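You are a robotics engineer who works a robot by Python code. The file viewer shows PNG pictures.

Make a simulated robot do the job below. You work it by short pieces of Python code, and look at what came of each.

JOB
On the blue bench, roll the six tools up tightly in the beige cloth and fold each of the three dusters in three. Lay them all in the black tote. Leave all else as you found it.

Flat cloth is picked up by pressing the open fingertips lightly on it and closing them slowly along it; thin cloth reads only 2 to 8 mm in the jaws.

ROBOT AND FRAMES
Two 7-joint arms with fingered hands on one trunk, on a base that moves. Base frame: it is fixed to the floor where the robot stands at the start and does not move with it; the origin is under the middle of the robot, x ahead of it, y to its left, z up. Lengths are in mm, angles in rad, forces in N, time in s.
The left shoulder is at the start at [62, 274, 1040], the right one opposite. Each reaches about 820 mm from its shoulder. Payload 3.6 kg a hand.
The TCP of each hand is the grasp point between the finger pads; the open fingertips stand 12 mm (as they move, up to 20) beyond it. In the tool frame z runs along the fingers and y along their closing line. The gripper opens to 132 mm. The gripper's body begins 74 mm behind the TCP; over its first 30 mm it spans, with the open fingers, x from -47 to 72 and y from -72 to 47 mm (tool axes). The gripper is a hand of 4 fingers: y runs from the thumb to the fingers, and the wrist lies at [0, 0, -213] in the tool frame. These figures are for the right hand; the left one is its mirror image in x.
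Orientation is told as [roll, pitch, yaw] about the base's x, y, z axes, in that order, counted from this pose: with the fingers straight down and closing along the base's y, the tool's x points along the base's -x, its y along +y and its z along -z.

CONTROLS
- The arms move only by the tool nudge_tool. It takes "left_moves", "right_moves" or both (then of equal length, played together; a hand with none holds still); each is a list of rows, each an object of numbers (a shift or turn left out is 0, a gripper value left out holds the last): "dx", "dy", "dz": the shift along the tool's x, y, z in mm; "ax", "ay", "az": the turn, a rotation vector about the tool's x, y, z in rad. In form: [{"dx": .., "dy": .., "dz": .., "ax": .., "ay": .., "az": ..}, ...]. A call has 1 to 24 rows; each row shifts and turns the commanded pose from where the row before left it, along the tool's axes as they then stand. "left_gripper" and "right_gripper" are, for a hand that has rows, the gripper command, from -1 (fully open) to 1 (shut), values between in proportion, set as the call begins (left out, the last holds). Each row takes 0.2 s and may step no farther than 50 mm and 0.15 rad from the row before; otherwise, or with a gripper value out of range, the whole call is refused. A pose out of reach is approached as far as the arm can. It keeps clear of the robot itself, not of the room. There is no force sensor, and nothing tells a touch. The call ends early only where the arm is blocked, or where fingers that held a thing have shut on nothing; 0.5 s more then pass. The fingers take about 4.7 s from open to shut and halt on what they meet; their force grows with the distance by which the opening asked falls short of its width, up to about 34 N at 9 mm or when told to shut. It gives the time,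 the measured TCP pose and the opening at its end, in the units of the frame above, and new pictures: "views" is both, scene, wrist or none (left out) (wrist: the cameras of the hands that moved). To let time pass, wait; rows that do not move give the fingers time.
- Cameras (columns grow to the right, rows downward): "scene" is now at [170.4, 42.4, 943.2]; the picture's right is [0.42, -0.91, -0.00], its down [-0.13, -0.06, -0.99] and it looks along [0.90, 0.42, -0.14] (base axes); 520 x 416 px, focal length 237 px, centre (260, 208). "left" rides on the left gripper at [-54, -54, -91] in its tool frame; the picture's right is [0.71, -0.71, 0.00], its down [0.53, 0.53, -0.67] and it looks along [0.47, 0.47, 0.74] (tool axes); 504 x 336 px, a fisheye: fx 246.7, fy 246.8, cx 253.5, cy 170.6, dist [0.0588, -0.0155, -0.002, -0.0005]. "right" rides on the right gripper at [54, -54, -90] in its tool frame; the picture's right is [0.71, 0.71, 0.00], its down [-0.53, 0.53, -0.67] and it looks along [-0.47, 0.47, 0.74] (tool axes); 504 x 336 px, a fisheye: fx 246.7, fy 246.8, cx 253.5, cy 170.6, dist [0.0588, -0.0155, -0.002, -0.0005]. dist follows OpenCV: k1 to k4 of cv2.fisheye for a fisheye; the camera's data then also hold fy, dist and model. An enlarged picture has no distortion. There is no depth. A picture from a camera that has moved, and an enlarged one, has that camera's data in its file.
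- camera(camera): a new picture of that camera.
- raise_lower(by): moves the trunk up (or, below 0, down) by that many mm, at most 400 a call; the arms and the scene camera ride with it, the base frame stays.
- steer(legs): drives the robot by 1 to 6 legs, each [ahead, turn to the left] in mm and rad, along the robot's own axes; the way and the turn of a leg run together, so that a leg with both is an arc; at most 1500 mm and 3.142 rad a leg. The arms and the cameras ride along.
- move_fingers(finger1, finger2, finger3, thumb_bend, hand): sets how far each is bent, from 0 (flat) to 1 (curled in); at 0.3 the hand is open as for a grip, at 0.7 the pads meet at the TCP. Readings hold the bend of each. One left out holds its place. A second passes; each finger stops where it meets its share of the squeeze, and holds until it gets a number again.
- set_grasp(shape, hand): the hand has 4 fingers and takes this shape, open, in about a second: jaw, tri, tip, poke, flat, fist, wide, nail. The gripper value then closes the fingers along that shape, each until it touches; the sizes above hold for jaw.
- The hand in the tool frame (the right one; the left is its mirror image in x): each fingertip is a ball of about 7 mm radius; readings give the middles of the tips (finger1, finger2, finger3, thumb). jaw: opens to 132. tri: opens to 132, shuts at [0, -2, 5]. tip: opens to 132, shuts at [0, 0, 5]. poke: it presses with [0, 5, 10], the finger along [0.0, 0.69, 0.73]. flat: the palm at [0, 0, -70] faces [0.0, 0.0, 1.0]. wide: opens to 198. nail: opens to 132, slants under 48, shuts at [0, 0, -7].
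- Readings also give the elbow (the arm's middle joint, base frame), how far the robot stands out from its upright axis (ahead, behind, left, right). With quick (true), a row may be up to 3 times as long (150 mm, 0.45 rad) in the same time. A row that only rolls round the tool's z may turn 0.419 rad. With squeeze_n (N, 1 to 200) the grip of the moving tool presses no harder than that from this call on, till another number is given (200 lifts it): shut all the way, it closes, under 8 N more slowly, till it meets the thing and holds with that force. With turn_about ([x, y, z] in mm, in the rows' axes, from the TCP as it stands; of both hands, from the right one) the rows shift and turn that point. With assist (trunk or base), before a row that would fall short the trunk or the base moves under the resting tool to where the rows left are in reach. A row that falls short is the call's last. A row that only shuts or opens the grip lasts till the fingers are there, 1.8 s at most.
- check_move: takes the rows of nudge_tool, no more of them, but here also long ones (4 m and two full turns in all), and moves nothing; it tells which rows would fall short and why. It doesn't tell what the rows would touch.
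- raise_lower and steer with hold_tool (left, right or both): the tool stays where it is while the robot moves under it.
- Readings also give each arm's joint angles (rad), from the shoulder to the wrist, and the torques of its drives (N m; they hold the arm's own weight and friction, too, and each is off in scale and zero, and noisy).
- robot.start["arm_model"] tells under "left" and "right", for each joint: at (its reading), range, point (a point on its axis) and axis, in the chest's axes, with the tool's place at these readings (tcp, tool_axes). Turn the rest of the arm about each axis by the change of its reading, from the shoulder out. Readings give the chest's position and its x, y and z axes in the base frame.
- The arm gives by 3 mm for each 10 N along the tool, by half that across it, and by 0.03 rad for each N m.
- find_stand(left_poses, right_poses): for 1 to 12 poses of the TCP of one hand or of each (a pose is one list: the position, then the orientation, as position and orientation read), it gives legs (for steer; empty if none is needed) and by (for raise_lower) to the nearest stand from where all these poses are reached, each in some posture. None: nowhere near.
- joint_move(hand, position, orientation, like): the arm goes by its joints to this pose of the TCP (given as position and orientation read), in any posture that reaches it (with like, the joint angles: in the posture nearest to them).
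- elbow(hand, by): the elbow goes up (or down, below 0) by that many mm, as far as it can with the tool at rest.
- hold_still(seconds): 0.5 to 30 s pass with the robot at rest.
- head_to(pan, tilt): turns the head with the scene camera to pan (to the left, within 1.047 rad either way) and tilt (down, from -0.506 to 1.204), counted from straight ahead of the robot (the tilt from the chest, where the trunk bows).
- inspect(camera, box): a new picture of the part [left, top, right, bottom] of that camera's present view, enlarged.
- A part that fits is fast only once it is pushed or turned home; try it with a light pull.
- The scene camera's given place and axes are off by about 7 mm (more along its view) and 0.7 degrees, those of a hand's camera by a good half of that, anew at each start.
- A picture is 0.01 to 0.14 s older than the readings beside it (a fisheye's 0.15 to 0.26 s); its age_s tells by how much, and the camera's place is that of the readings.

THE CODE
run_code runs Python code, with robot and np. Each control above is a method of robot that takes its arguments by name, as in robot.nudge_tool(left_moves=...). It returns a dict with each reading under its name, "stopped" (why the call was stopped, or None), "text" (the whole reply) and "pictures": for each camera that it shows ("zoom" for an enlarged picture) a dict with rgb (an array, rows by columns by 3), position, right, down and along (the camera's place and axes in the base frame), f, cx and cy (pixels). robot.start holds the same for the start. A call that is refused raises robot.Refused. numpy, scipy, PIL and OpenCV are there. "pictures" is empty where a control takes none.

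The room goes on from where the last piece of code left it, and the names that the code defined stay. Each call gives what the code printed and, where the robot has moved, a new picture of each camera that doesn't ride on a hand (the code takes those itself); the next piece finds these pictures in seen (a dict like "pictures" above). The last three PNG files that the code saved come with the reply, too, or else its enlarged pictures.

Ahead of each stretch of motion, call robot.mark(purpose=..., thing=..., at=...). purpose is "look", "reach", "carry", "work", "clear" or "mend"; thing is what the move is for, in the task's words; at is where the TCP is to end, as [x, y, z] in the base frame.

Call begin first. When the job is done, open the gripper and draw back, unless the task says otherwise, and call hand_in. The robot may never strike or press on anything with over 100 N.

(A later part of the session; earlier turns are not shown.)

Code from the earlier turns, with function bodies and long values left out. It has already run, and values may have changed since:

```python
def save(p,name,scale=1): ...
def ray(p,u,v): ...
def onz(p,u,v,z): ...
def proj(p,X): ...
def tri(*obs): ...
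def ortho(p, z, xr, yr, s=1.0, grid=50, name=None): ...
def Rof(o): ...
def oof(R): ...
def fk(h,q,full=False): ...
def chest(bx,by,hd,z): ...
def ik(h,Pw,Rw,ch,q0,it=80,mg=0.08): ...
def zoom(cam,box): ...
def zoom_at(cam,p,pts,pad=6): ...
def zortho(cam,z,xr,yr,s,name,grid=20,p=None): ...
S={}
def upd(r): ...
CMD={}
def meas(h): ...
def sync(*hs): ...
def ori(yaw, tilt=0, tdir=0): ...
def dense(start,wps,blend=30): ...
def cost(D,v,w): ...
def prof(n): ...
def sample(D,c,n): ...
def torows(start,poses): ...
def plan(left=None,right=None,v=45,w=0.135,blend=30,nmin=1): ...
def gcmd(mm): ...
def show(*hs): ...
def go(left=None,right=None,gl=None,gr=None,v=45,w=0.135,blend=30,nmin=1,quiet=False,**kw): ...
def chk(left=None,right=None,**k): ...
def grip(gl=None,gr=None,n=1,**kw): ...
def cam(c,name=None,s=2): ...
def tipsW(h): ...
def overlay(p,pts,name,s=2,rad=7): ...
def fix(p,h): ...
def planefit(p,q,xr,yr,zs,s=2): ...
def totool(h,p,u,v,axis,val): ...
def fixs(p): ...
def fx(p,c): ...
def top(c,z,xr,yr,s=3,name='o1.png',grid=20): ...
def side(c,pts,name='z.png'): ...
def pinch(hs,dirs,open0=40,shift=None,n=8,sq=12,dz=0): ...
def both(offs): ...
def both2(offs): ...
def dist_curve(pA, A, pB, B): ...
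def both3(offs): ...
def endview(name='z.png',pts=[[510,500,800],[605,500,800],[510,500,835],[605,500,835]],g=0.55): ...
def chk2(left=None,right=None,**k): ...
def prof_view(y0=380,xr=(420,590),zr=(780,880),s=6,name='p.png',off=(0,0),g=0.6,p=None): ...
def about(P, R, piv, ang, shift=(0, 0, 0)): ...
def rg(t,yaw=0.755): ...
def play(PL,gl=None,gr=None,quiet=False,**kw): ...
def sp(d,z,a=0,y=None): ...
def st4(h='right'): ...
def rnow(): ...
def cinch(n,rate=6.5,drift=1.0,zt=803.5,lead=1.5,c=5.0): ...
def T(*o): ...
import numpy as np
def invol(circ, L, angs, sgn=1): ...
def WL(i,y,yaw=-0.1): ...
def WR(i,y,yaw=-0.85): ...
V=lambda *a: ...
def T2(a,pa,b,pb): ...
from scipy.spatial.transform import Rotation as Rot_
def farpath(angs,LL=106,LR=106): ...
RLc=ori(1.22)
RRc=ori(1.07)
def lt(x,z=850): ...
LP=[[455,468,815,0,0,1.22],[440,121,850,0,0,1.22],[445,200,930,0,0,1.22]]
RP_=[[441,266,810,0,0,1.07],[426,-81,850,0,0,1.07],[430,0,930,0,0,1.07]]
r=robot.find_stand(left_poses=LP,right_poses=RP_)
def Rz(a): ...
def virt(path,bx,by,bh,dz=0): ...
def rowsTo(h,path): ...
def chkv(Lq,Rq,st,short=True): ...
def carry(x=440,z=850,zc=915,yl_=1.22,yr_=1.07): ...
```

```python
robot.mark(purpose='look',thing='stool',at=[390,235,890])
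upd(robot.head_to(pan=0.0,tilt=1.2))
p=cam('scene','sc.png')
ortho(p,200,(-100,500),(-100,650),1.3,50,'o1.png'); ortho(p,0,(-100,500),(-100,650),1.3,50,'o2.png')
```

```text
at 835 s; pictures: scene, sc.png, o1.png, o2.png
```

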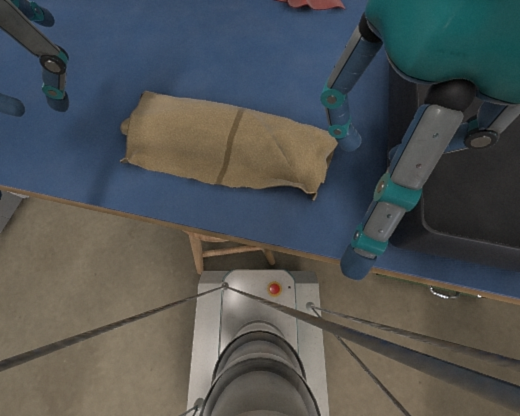

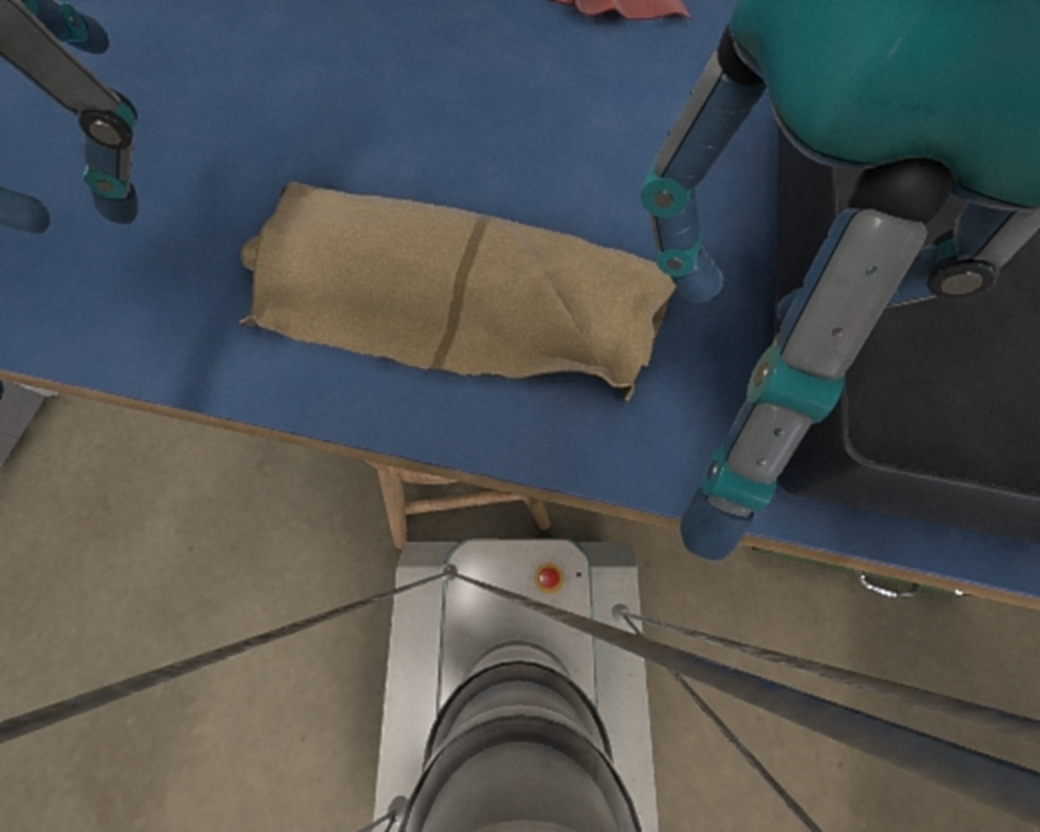

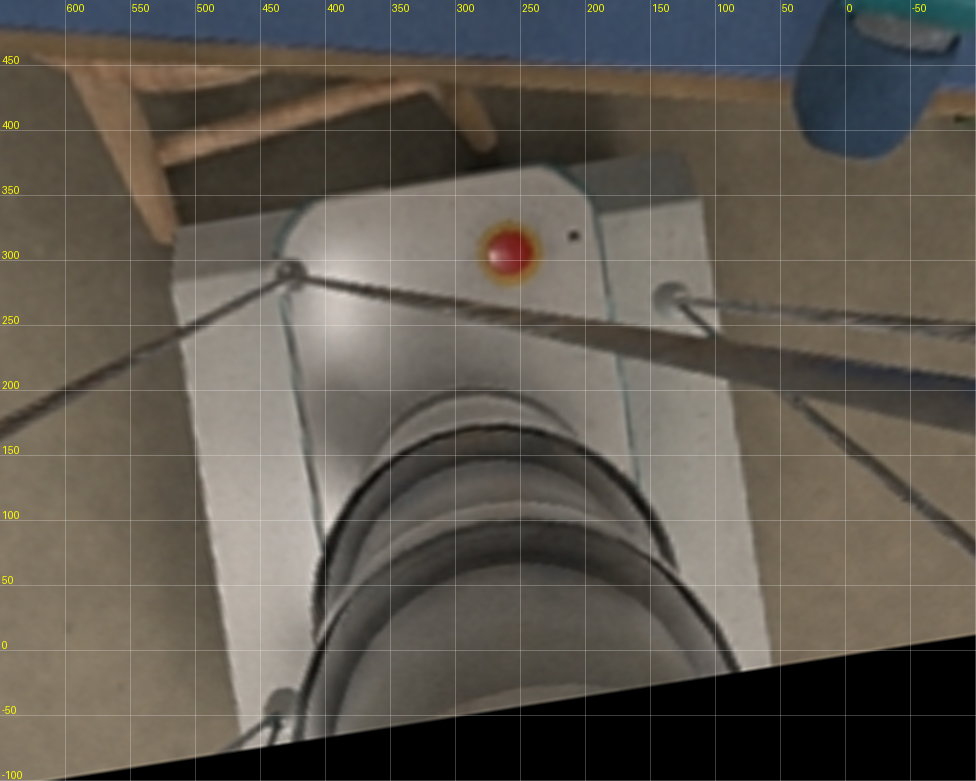

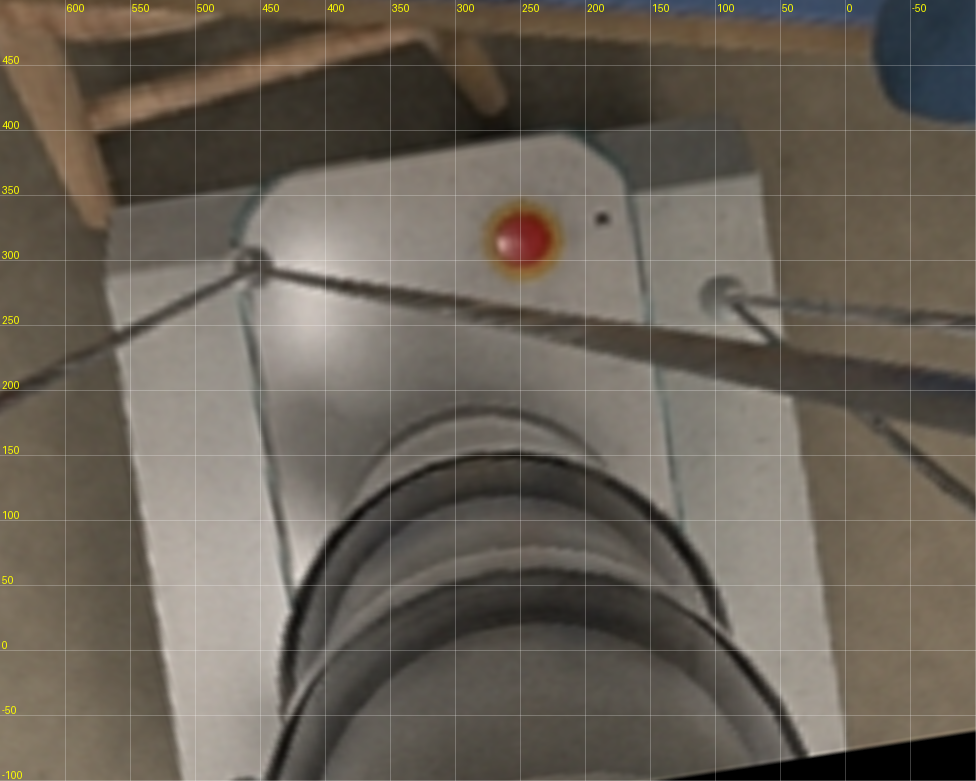

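```python
robot.mark(purpose='reach',thing='roll of tools',at=[455,468,870])
r=robot.steer(legs=[[0,-0.35]],hold_tool='both'); upd(r); print(r['stopped'],S['robot x, y, heading'])
upd(robot.head_to(pan=0.15,tilt=0.9)); sync(); show()
p=cam('scene','sc.png')
top('scene',815,(350,530),(220,530),3.3,'top_s.png',10)
```

```text
stopped in leg 1: the robot was blocked; the commanded pose is now the measured one [130.0, 291.0, -0.022]
left [408.1 523.7 879.9] err [0. 0. 0.] ori [0.004, 0.005, 0.272] w 24.6 q [ 1.09  1.14 -1.52  2.42 -2.01  1.31  0.29]
right [390.2 228.2 889.4] err [0. 0. 0.] ori [-0.005, 0.002, -0.229] w 22.0 q [ 1.18  0.47 -1.42  2.16  1.18 -1.57  0.55]
at 845 s; pictures: scene, sc.png, top_s.png
```

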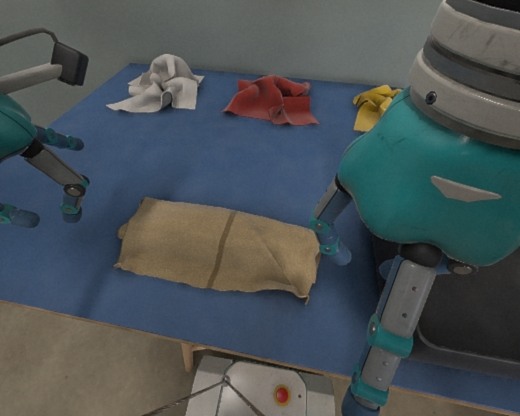

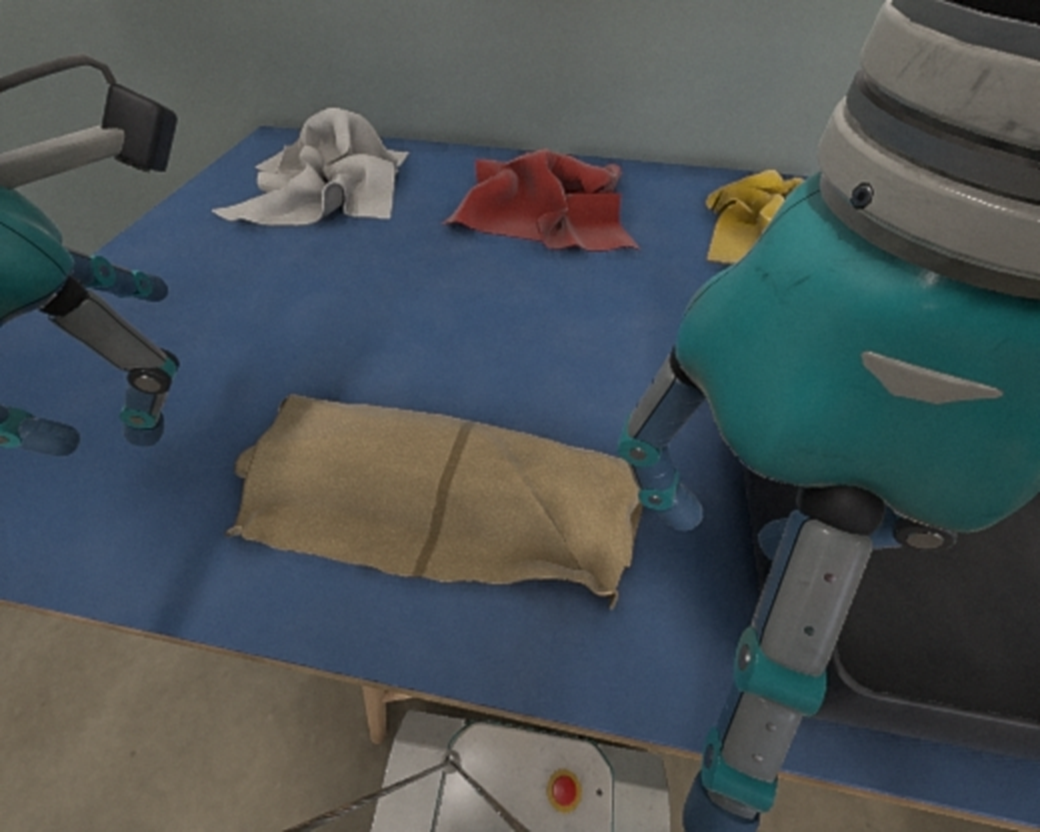

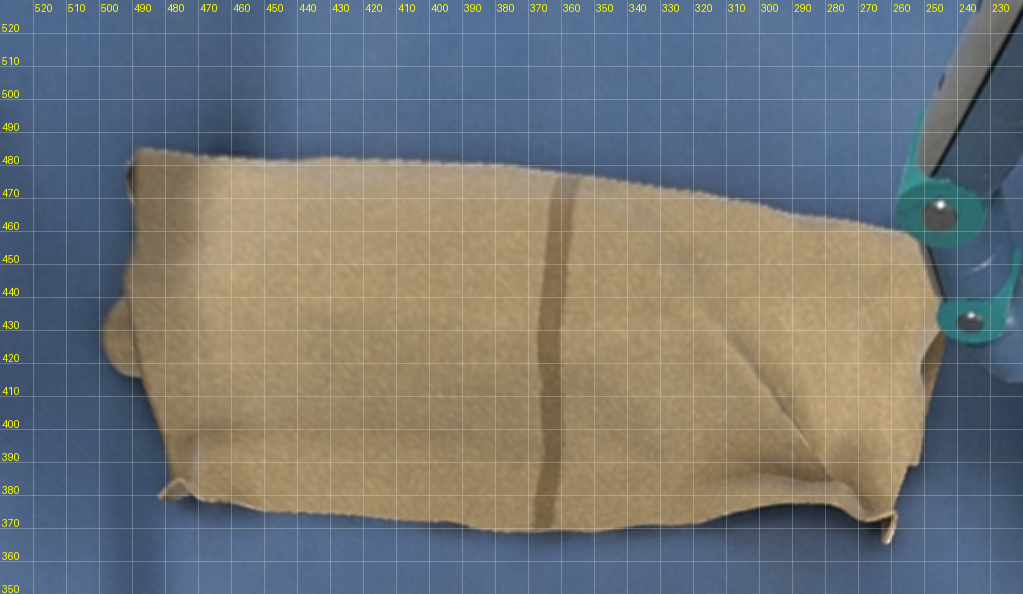

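```python
print(r['text'][:600])
robot.mark(purpose='look',thing='stool',at=[390,228,889])
upd(robot.head_to(pan=0.15,tilt=1.2))
p=cam('scene','sc.png')
ortho(p,200,(-100,500),(-100,650),1.3,50,'o1.png'); ortho(p,0,(-100,500),(-100,650),1.3,50,'o2.png')
```

```text
time: 843.9
left_position: [407.5, 525.4, 879.9]
left_orientation: [0.004, 0.005, 0.276]
left_gripper_width: 24.6
left_shape: tip
left_bend: [0.05, 0.63, 0.06, 0.62]
left_fingertips: [[-96.1, 0.3, -8.5], [0.3, 18.1, 5.1], [96.4, -0.2, -9.0], [0.9, -17.3, 5.3]]
left_joint angles: [1.091, 1.143, -1.515, 2.424, -2.014, 1.311, 0.291]
left_joint torques: [7.8, 5.58, 3.68, 2.51, -0.11, 0.0, -0.14]
left_elbow: [384.9, 800.0, 1181.9]
right_position: [391.1, 230.3, 889.9]
right_orientation: [-0.005, 0.001, -0.225]
right_gripper_width: 22.0
right_shape: tip
right_bend: [0.06, 0.63, 0.09, 0.63]
right_fin
at 846 s; pictures: scene, sc.png, o1.png, o2.png
```

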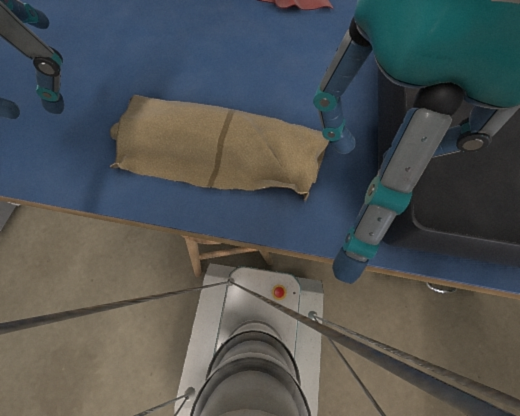

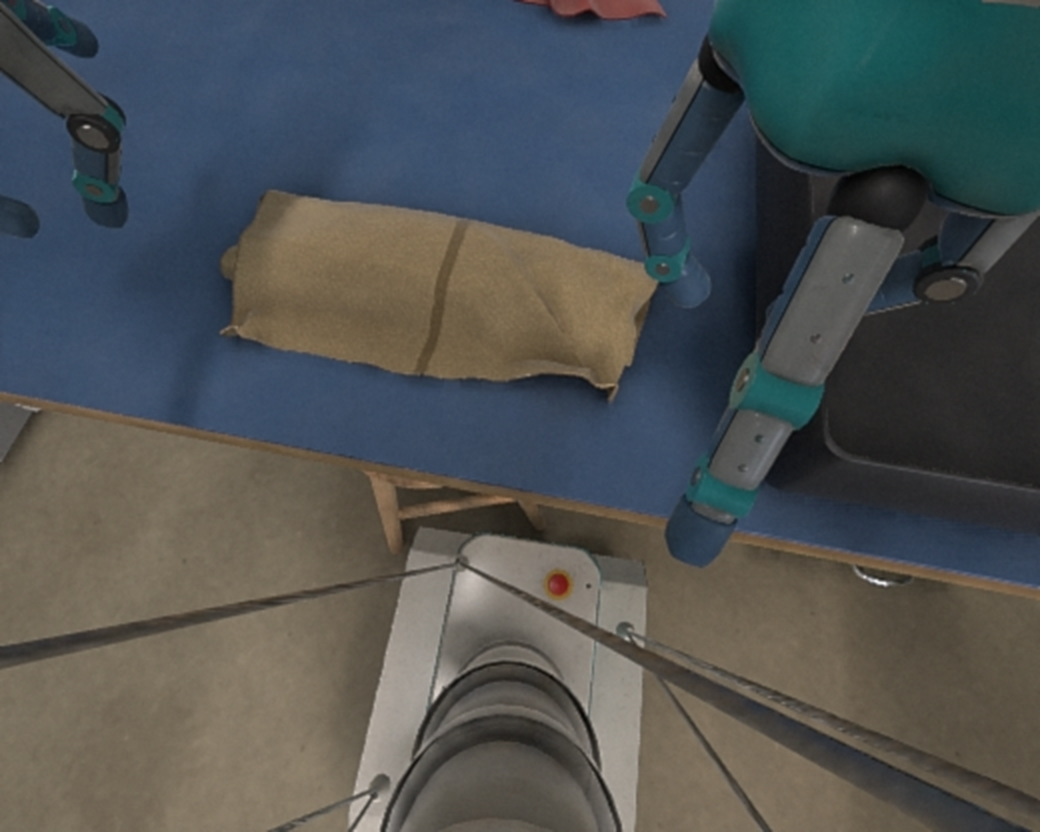

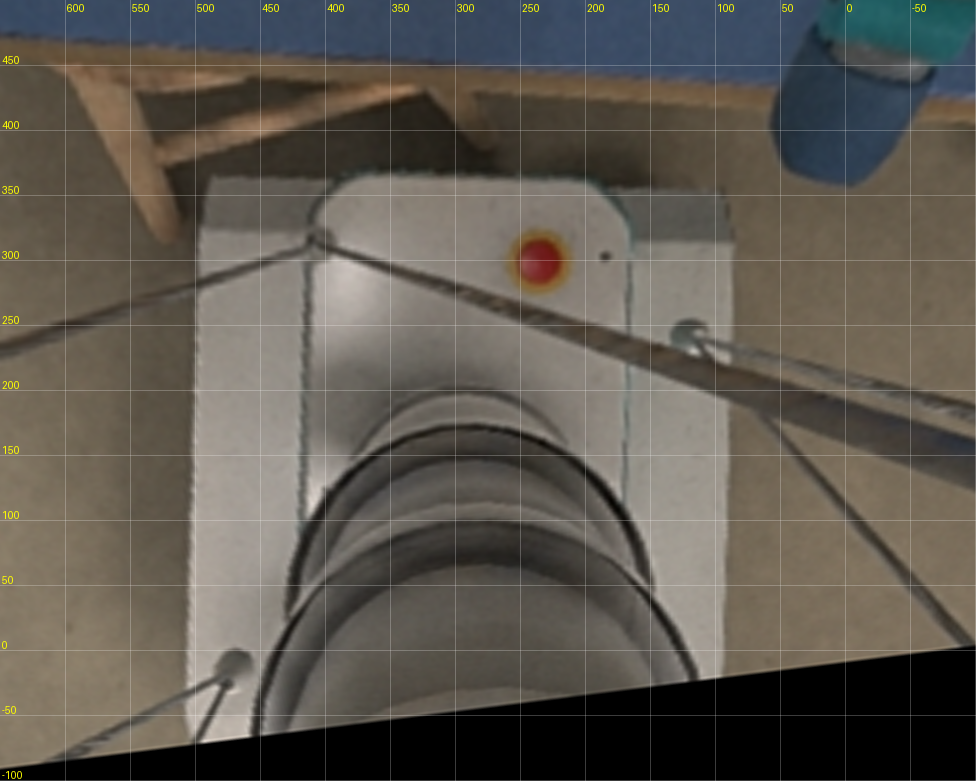

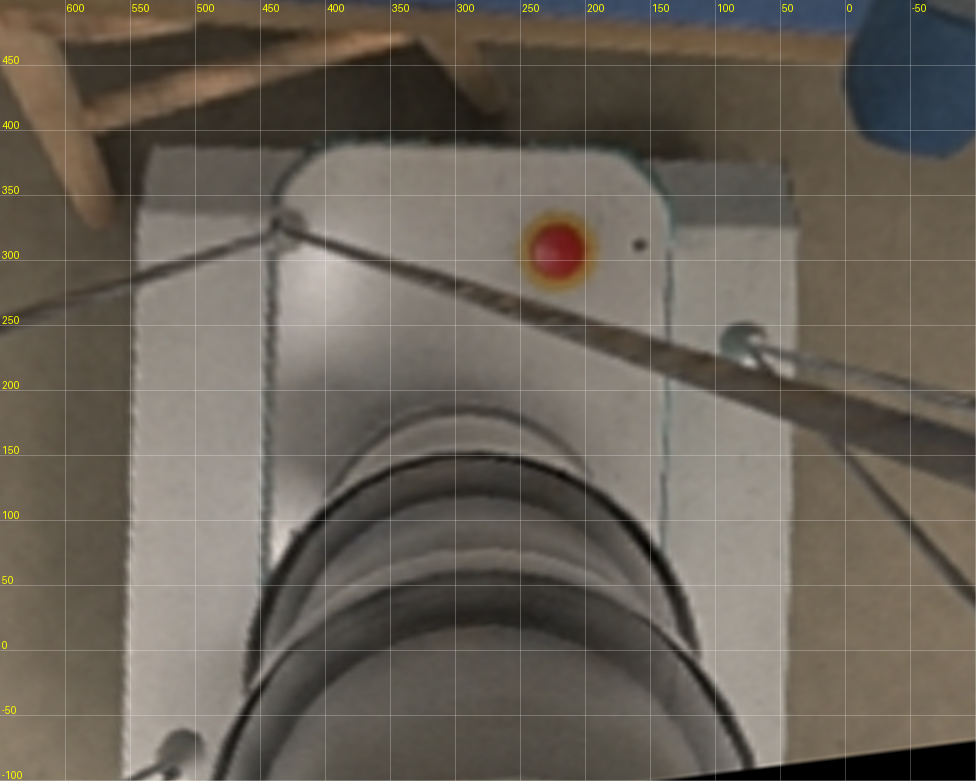

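```python
def ok(Lq,Rq,st):
    t=chkv(Lq,Rq,st)
    return 'ok' if t.startswith('every') else t[:150].replace('hand would fall short: ','')
up_l=(V(520,520,900),ori(0)); up_r=(V(500,120,900),ori(0))
for st in [(125,200,0.0,0),(125,170,0.05,0),(125,200,0.0,-30),(80,300,-0.2,0)]:
    print(st)
    print(' carry',ok(*carry(),st))
    print(' white',ok([up_l,(V(752,520,812),ori(0,0.6,0))],None,st))
    print(' red L',ok([up_l,(V(750,430,812),ori(0,0.6,0))],None,st))
    print(' red R',ok(None,[up_r,(V(737,250,810),ori(0,0.6,0))],st))
    print(' yel R',ok(None,[up_r,(V(700,20,810),ori(0,0.4,0))],st))
    print(' yel L',ok([up_l,(V(715,165,812),ori(0,0.5,0))],None,st))
    print(' tote far L',ok([up_l,(V(550,300,920),ori(0)),(V(550,140,920),ori(0)),(V(550,140,850),ori(0))],None,st))
    print(' fold far R',ok(None,[up_r,(V(640,240,810),ori(0))],st))
    print(' fold far L',ok([up_l,(V(660,540,814),ori(0))],None,st))
    print(' fold near L',ok([up_l,(V(360,540,814),ori(0))],None,st))
    print(' fold near R',ok(None,[up_r,(V(360,240,810),ori(0))],st))
```

```text
(125, 200, 0.0, 0)
 carry ok
 white ok
 red L ok
 red R right row 2 (row 2: the arm would meet the robot's body; short by 13.0 mm and 0.035 rad; the last pose is in reach with the tru
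 yel R ok
 yel L ok
 tote far L ok
 fold far R right row 2 (row 2: the arm would meet the robot's body; short by 7.0 mm and 0.0 rad; the last pose is in reach with the trunk 
 fold far L ok
 fold near L ok
 fold near R ok
(125, 170, 0.05, 0)
 carry ok
 white ok
 red L ok
 red R right row 2 (row 2: the arm would meet the robot's body; short by 21.0 mm and 0.052 rad; the last pose is in reach with the tru
 yel R ok
 yel L ok
 tote far L ok
 fold far R right row 2 (row 2: the arm would meet the robot's body; short by 12.0 mm and 0.0 rad; the last pose is in reach with the trunk
 fold far L ok
 fold near L ok
 fold near R ok
(125, 200, 0.0, -30)
 carry ok
 white ok
 red L ok
 red R ok
 yel R ok
 yel L ok
 tote far L ok
 fold far R ok
 fold far L ok
 fold near L ok
 fold near R ok
(80, 300, -0.2, 0)
 carry ok
 white ok
 red L ok
 red R right row 2 (row 2: the arm is stretched; short by 59.0 mm and 0.122 rad; the last pose is in reach with the trunk moved by -15
 yel R ok
 yel L left row 2 (row 2: the arm would meet the robot's body; short by 36.0 mm and 0.035 rad; the last pose is in reach with the trun
 tote far L ok
 fold far R right row 2 (row 2: the arm is stretched; short by 49.0 mm and 0.0 rad; the last pose is in reach with the trunk moved by -200.
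 fold far L ok
 fold near L ok
 fold near R ok
at 846 s; pictures: scene
```

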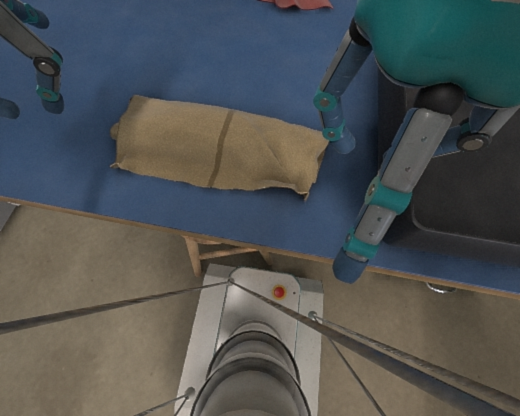

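```python
pl=cam('left','l.png')
ortho(fix(pl,'left'),0,(-900,500),(-600,1100),0.55,100,'o1.png')
```

```text
at 846 s; pictures: l.png, o1.png
```

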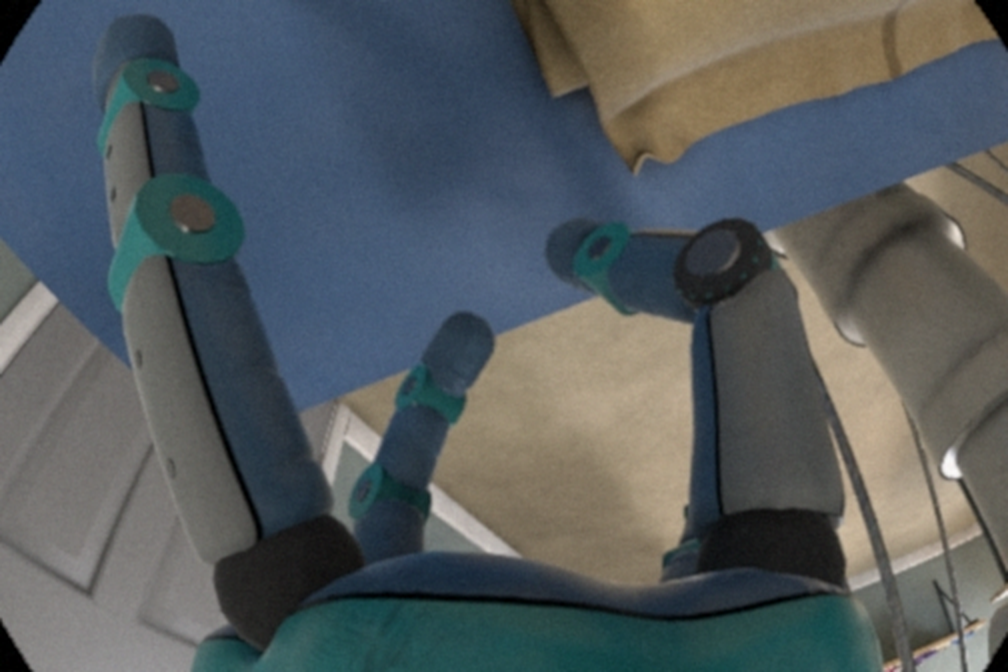

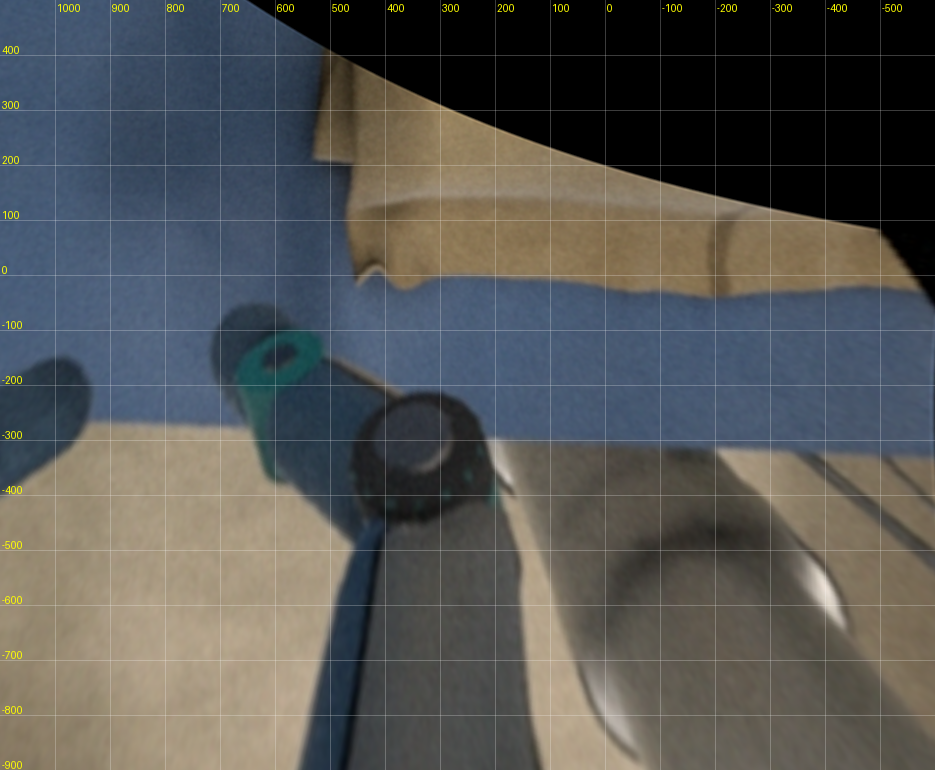

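```python
robot.mark(purpose='reach',thing='roll of tools',at=[455,468,915])
go(left=[(V(435,545,920),ori(0.8))],right=[(V(430,300,920),ori(0.4))],gl=36,gr=36,v=25)
r=robot.steer(legs=[[-150,0.6],[0,-1.17]]); upd(r); print(r['stopped'],S['robot x, y, heading'])
```

```text
left [434.3 545.9 920.1] err [-0.7  0.9  0.1] ori [-0.003, 0.005, 0.799] w 38.4 q [ 1.11  1.26 -1.37  2.41 -1.84  1.33  0.66]
right [430.  301.4 920.3] err [0.  1.4 0.3] ori [-0.005, 0.006, 0.398] w 36.0 q [ 1.36  0.29 -1.39  1.87  1.33 -1.53 -0.16]
None [6.5, 278.7, -0.589]
at 853 s; pictures: scene
```

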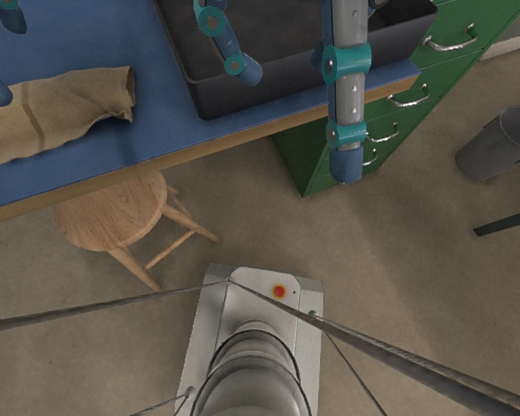

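```python
r=robot.steer(legs=[[38,0],[97,0.589]]); upd(r); print(r['stopped'],S['robot x, y, heading'])
sync(); show()
p=cam('scene','sc.png')
ortho(p,200,(-100,500),(-200,650),1.2,50,'o1.png')
```

```text
None [129.8, 202.4, 0.002]
left [423.3 465.2 920.5] err [0. 0. 0.] ori [-0.005, 0.002, 0.825] w 38.4 q [ 1.11  1.26 -1.37  2.41 -1.85  1.34  0.66]
right [425.7 220.4 920. ] err [0. 0. 0.] ori [0.0, -0.002, 0.423] w 36.0 q [ 1.36  0.3  -1.39  1.88  1.32 -1.52 -0.14]
at 856 s; pictures: scene, sc.png, o1.png
```

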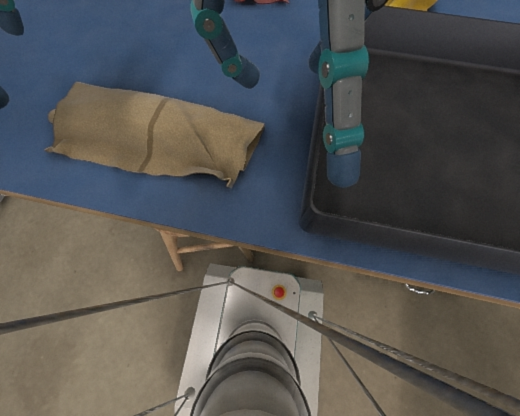

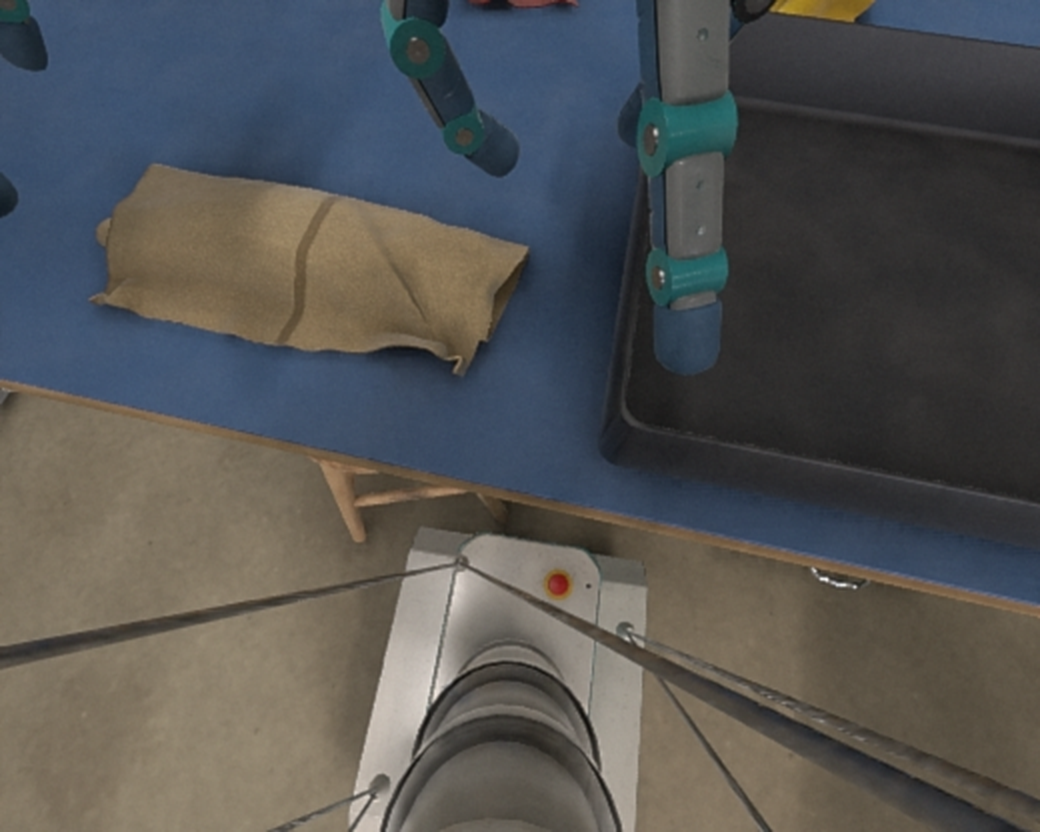

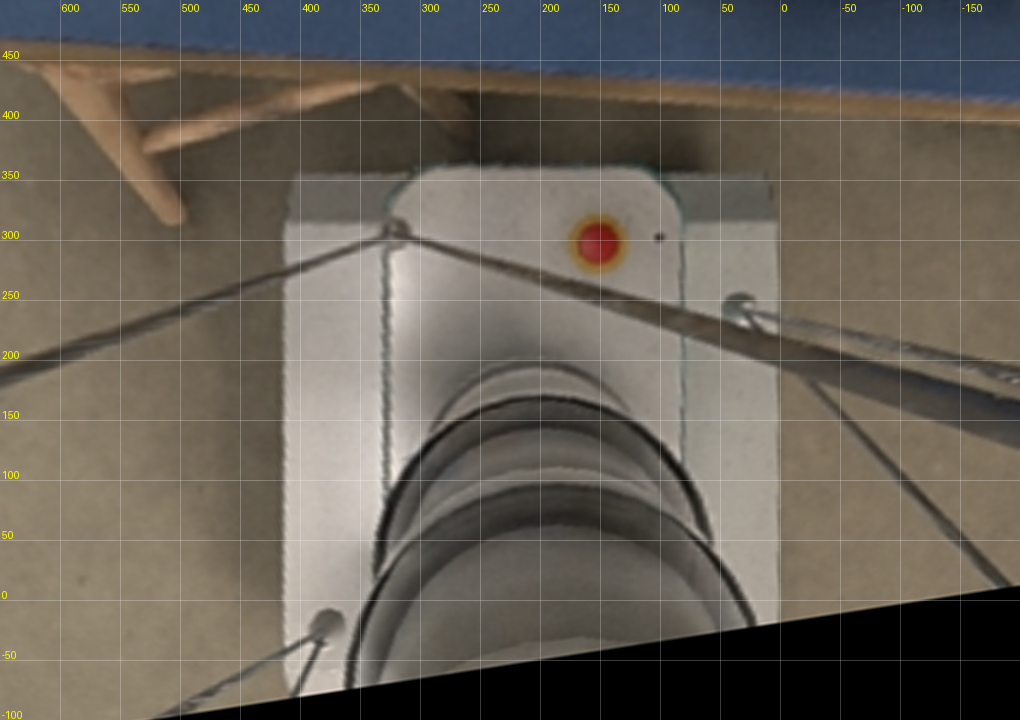

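```python
upd(robot.raise_lower(by=-25)); upd(robot.head_to(pan=0.1,tilt=0.9)); sync(); show()
robot.mark(purpose='reach',thing='roll of tools',at=[455,468,865])
Lp=[(V(455,470,868),RLc)]; Rp=[(V(436,250,893),ori(0.8)),(V(441,266,868),RRc)]
print(chk2(Lp,Rp))
go(left=Lp,right=Rp,gl=36,gr=36,v=15,blend=10)
show(); print(S['left_bend'],S['right_bend'],tipsW('left'),tipsW('right'))
p=cam('scene','sc.png')
top('left',815,(380,520),(410,540),6,'top_l.png',10)
top('right',811,(360,500),(200,330),6,'top_r.png',10)
```

```text
left [424.2 465.6 895.3] err [0. 0. 0.] ori [-0.001, 0.004, 0.824] w 38.4 q [ 0.82  1.18 -1.02  2.4  -1.88  1.55  0.6 ]
right [426.4 220.  895.3] err [0. 0. 0.] ori [0.0, -0.002, 0.422] w 36.0 q [ 1.31  0.29 -1.34  1.89  1.29 -1.59 -0.16]
every row is in reach
left [455.4 469.5 868. ] err [ 0.4 -0.5  0. ] ori [-0.002, 0.003, 1.222] w 38.4 q [ 0.77  1.12 -1.    2.26 -1.94  1.54  0.88]
right [440.7 265.9 867.2] err [-0.3 -0.1 -0.8] ori [0.002, 0.004, 1.066] w 36.0 q [ 1.36  0.15 -1.41  1.65  1.3  -1.48 -0.87]
left [455.4 469.5 868. ] err [ 0.4 -0.5  0. ] ori [-0.002, 0.003, 1.222] w 38.4 q [ 0.77  1.12 -1.    2.26 -1.94  1.54  0.88]
right [440.7 265.9 867.2] err [-0.3 -0.1 -0.8] ori [0.002, 0.004, 1.066] w 36.0 q [ 1.36  0.15 -1.41  1.65  1.3  -1.48 -0.87]
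[0.05, 0.59, 0.06, 0.58] [0.06, 0.59, 0.09, 0.59] [[487.954 559.945 876.211]
 [432.483 478.134 862.05 ]
 [422.634 378.868 877.29 ]
 [479.249 461.023 862.85 ]] [[393.891 181.558 877.286]
 [419.307 278.273 863.047]
 [485.459 346.878 873.13 ]
 [463.001 253.555 862.249]]
at 860 s; pictures: scene, sc.png, top_l.png, top_r.png
```

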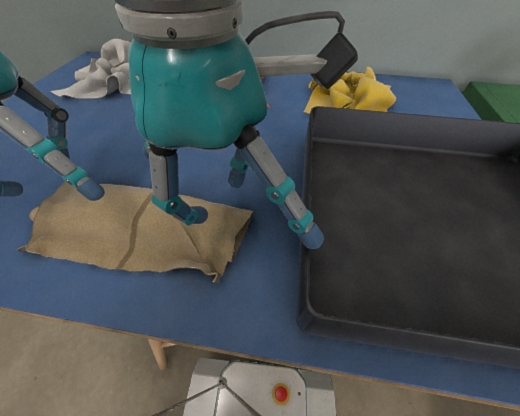

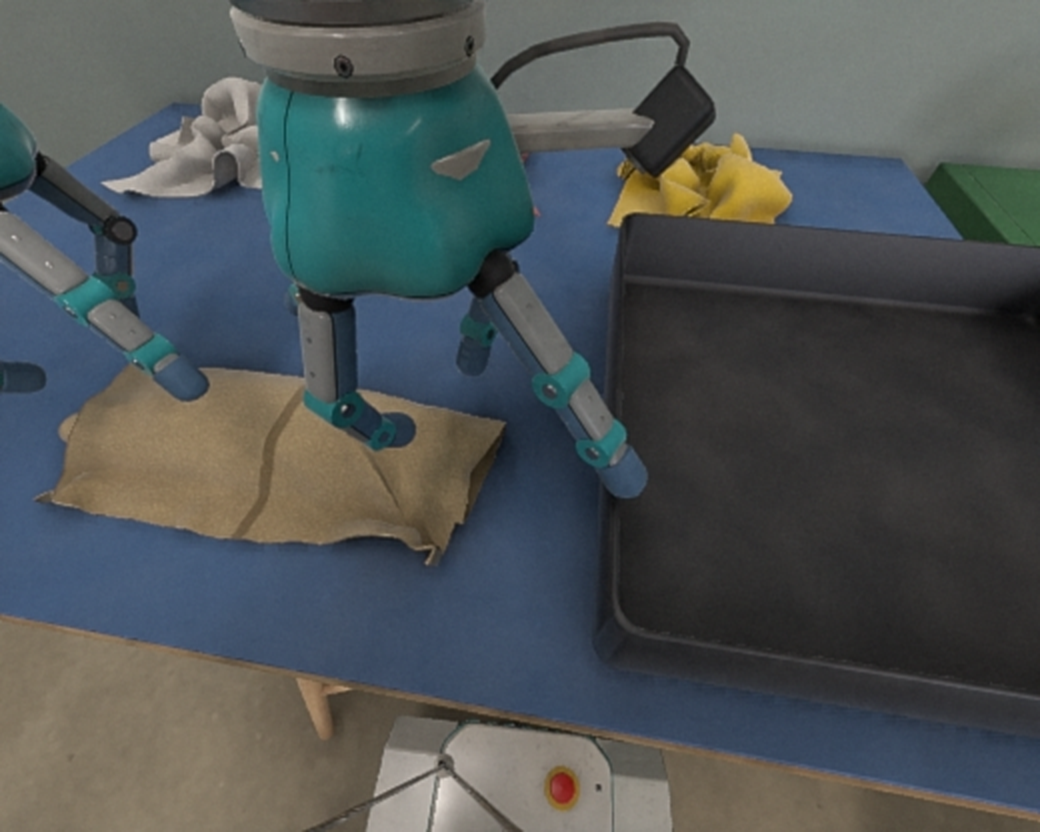

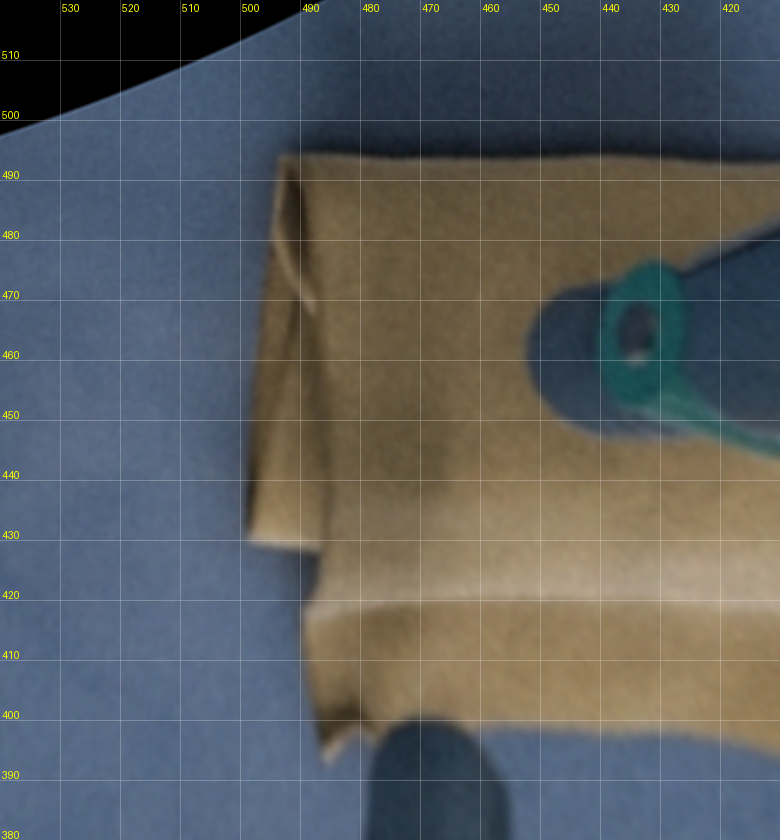

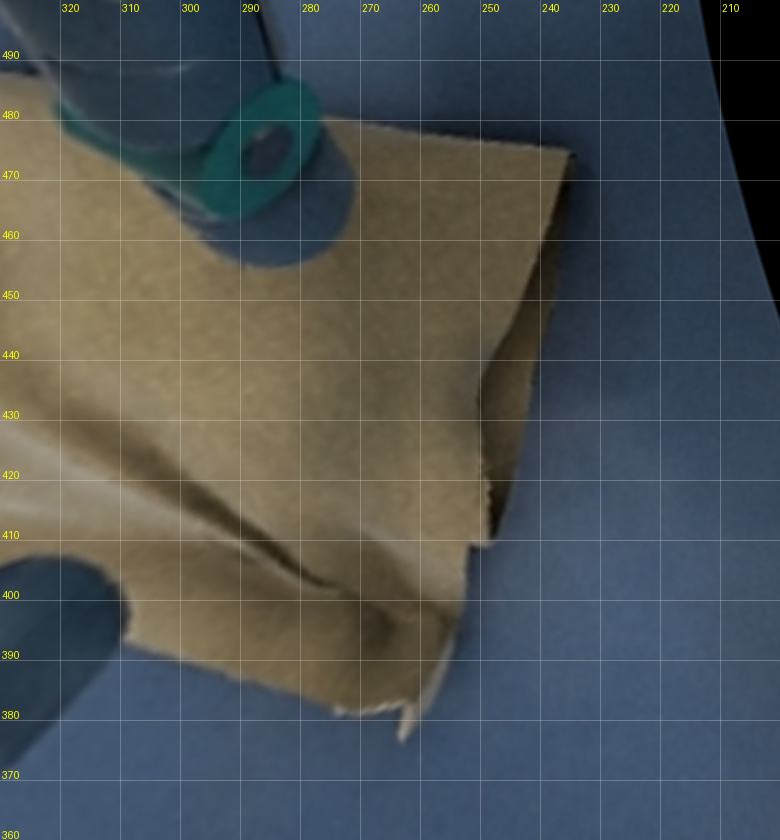

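```python
upd(robot.move_fingers(finger1=0.26,finger3=0.0,hand='right'))
print(S['right_bend'],tipsW('right'))
robot.mark(purpose='reach',thing='roll of tools',at=[461,470,817])
go(left=[V(461,470,845),V(461,470,826)],right=[V(443,265,842),V(443,265,822)],v=12,blend=4,squeeze_n=34)
show(); print(tipsW('left'),tipsW('right'))
p=cam('scene','sc.png'); pl=cam('left','l.png'); pr=cam('right','r.png')
```

```text
[0.16, 0.59, 0.05, 0.59] [[398.911 190.478 868.373]
 [419.424 278.101 863.248]
 [487.327 349.463 876.108]
 [463.094 253.341 862.449]]
left [461.3 469.9 826.2] err [ 0.3 -0.1  0.2] ori [-0.002, 0.003, 1.22] w 35.4 q [ 0.71  1.07 -1.06  2.17 -2.04  1.48  0.84]
right [442.9 265.  821.4] err [-0.1  0.  -0.6] ori [0.002, 0.003, 1.067] w 70.4 q [ 1.29  0.12 -1.48  1.57  1.23 -1.42 -0.91]
left [461.3 469.9 826.2] err [ 0.3 -0.1  0.2] ori [-0.002, 0.003, 1.22] w 35.4 q [ 0.71  1.07 -1.06  2.17 -2.04  1.48  0.84]
right [442.9 265.  821.4] err [-0.1  0.  -0.6] ori [0.002, 0.003, 1.067] w 70.4 q [ 1.29  0.12 -1.48  1.57  1.23 -1.42 -0.91]
[[493.58  558.741 833.816]
 [444.102 476.713 822.062]
 [428.897 381.687 834.482]
 [481.246 462.696 822.542]] [[403.027 192.883 819.547]
 [421.497 277.355 817.248]
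 [490.499 350.474 832.106]
 [465.216 252.682 816.449]]
at 864 s; pictures: scene, sc.png, l.png, r.png
```

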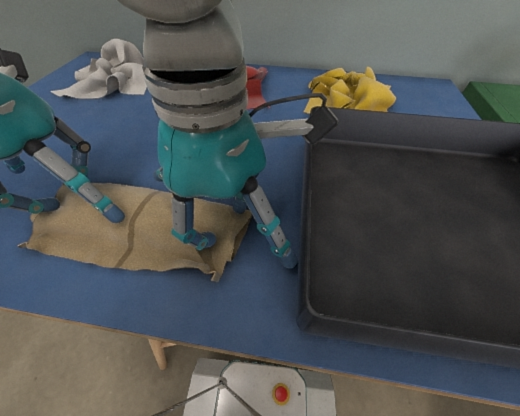

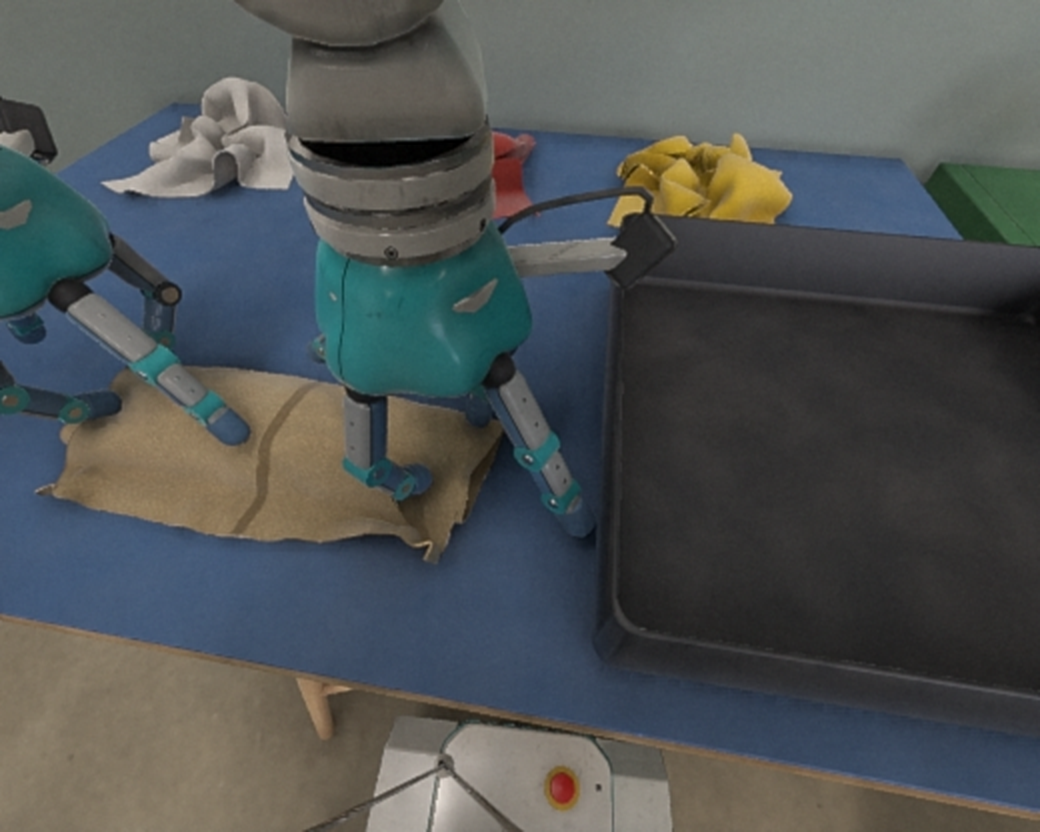

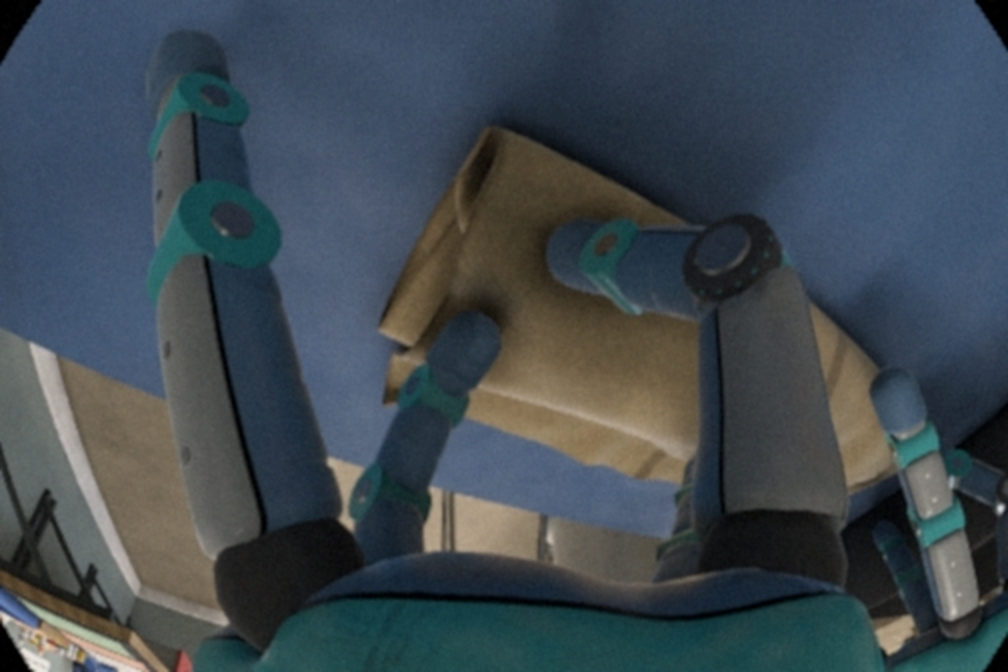

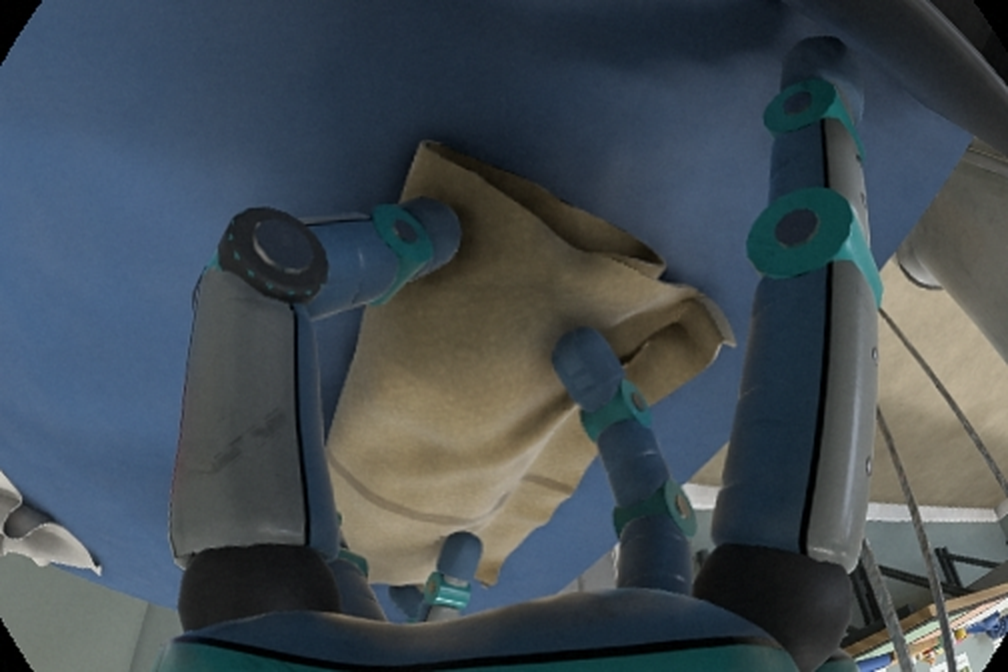

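```python
print(S['left_bend'],S['right_bend'],S['left_fingertips'],S['right_fingertips'],S['left_shape'],S['right_shape'])
r=robot.camera(camera='left'); print(r.keys())
```

```text
[0.06, 0.64, 0.08, 0.6] [0.2, 0.59, 0.0, 0.59] [[-94.5, 0.2, -7.9], [-0.5, 18.5, 4.1], [94.0, 0.1, -8.0], [-0.1, -21.2, 3.7]] [[82.4, 0.1, 2.1], [-0.5, 24.7, 4.2], [-97.8, -0.4, -11.0], [0.0, -25.5, 4.9]] tip fingers
dict_keys(['stopped', 'text', 'taken', 'pictures'])
at 864 s; pictures: none, as the robot has not moved
```

```python
upd(robot.move_fingers(finger1=0.0,finger3=0.0,finger2=0.59,thumb_bend=0.59,hand='left'))
print(S['left_bend'],S['left_fingertips'])
def mv(left=None,right=None,v=10,**kw):
    # straight rows without any gripper value
    out={}; n=1
    for h,t in (('left',left),('right',right)):
        if t is not None:
            P,R=CMD[h]; Q,RQ=(t if isinstance(t,tuple) else (t,R))
            n=max(n,int(np.ceil(np.linalg.norm(Q-P)/v)),int(np.ceil(np.linalg.norm(Rot_.from_matrix(R.T@RQ).as_rotvec())/0.12)))
    for h,t in (('left',left),('right',right)):
        if t is not None:
            P,R=CMD[h]; Q,RQ=(t if isinstance(t,tuple) else (t,R))
            a=Rot_.from_matrix(R.T@RQ).as_rotvec()
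            path=[(P+(Q-P)*(i+1)/n,R@Rot_.from_rotvec(a*(i+1)/n).as_matrix()) for i in range(n)]
            out[h+'_moves']=rowsTo(h,path); CMD[h]=(Q,RQ)
    r=robot.nudge_tool(**out,**kw); upd(r)
    if r['stopped']: print('STOPPED',r['stopped']); sync()
    return r
mv(V(461,470,817),V(443,265,812.5),v=5)
show(); print(tipsW('left'),tipsW('right'))
p=cam('scene','sc.png'); pl=cam('left','l.png'); pr=cam('right','r.png')
```

```text
[0.04, 0.59, 0.04, 0.59] [[-96.4, -0.4, -8.9], [-0.1, 24.2, 5.0], [96.8, 0.2, -10.6], [0.1, -25.3, 4.9]]
left [460.8 468.8 818.2] err [-0.2 -1.2  1.2] ori [-0.002, 0.009, 1.218] w 87.6 q [ 0.7   1.06 -1.06  2.15 -2.05  1.46  0.83]
right [442.1 264.8 812.1] err [-0.9 -0.2 -0.4] ori [0.0, 0.001, 1.067] w 70.4 q [ 1.27  0.11 -1.5   1.56  1.22 -1.4  -0.91]
[[494.544 560.796 827.718]
 [438.119 477.209 813.151]
 [427.936 377.002 829.78 ]
 [484.501 459.92  813.352]] [[402.233 192.684 810.082]
 [420.708 277.158 807.9  ]
 [489.669 350.265 823.002]
 [464.429 252.485 807.2  ]]
at 866 s; pictures: scene, sc.png, l.png, r.png
```

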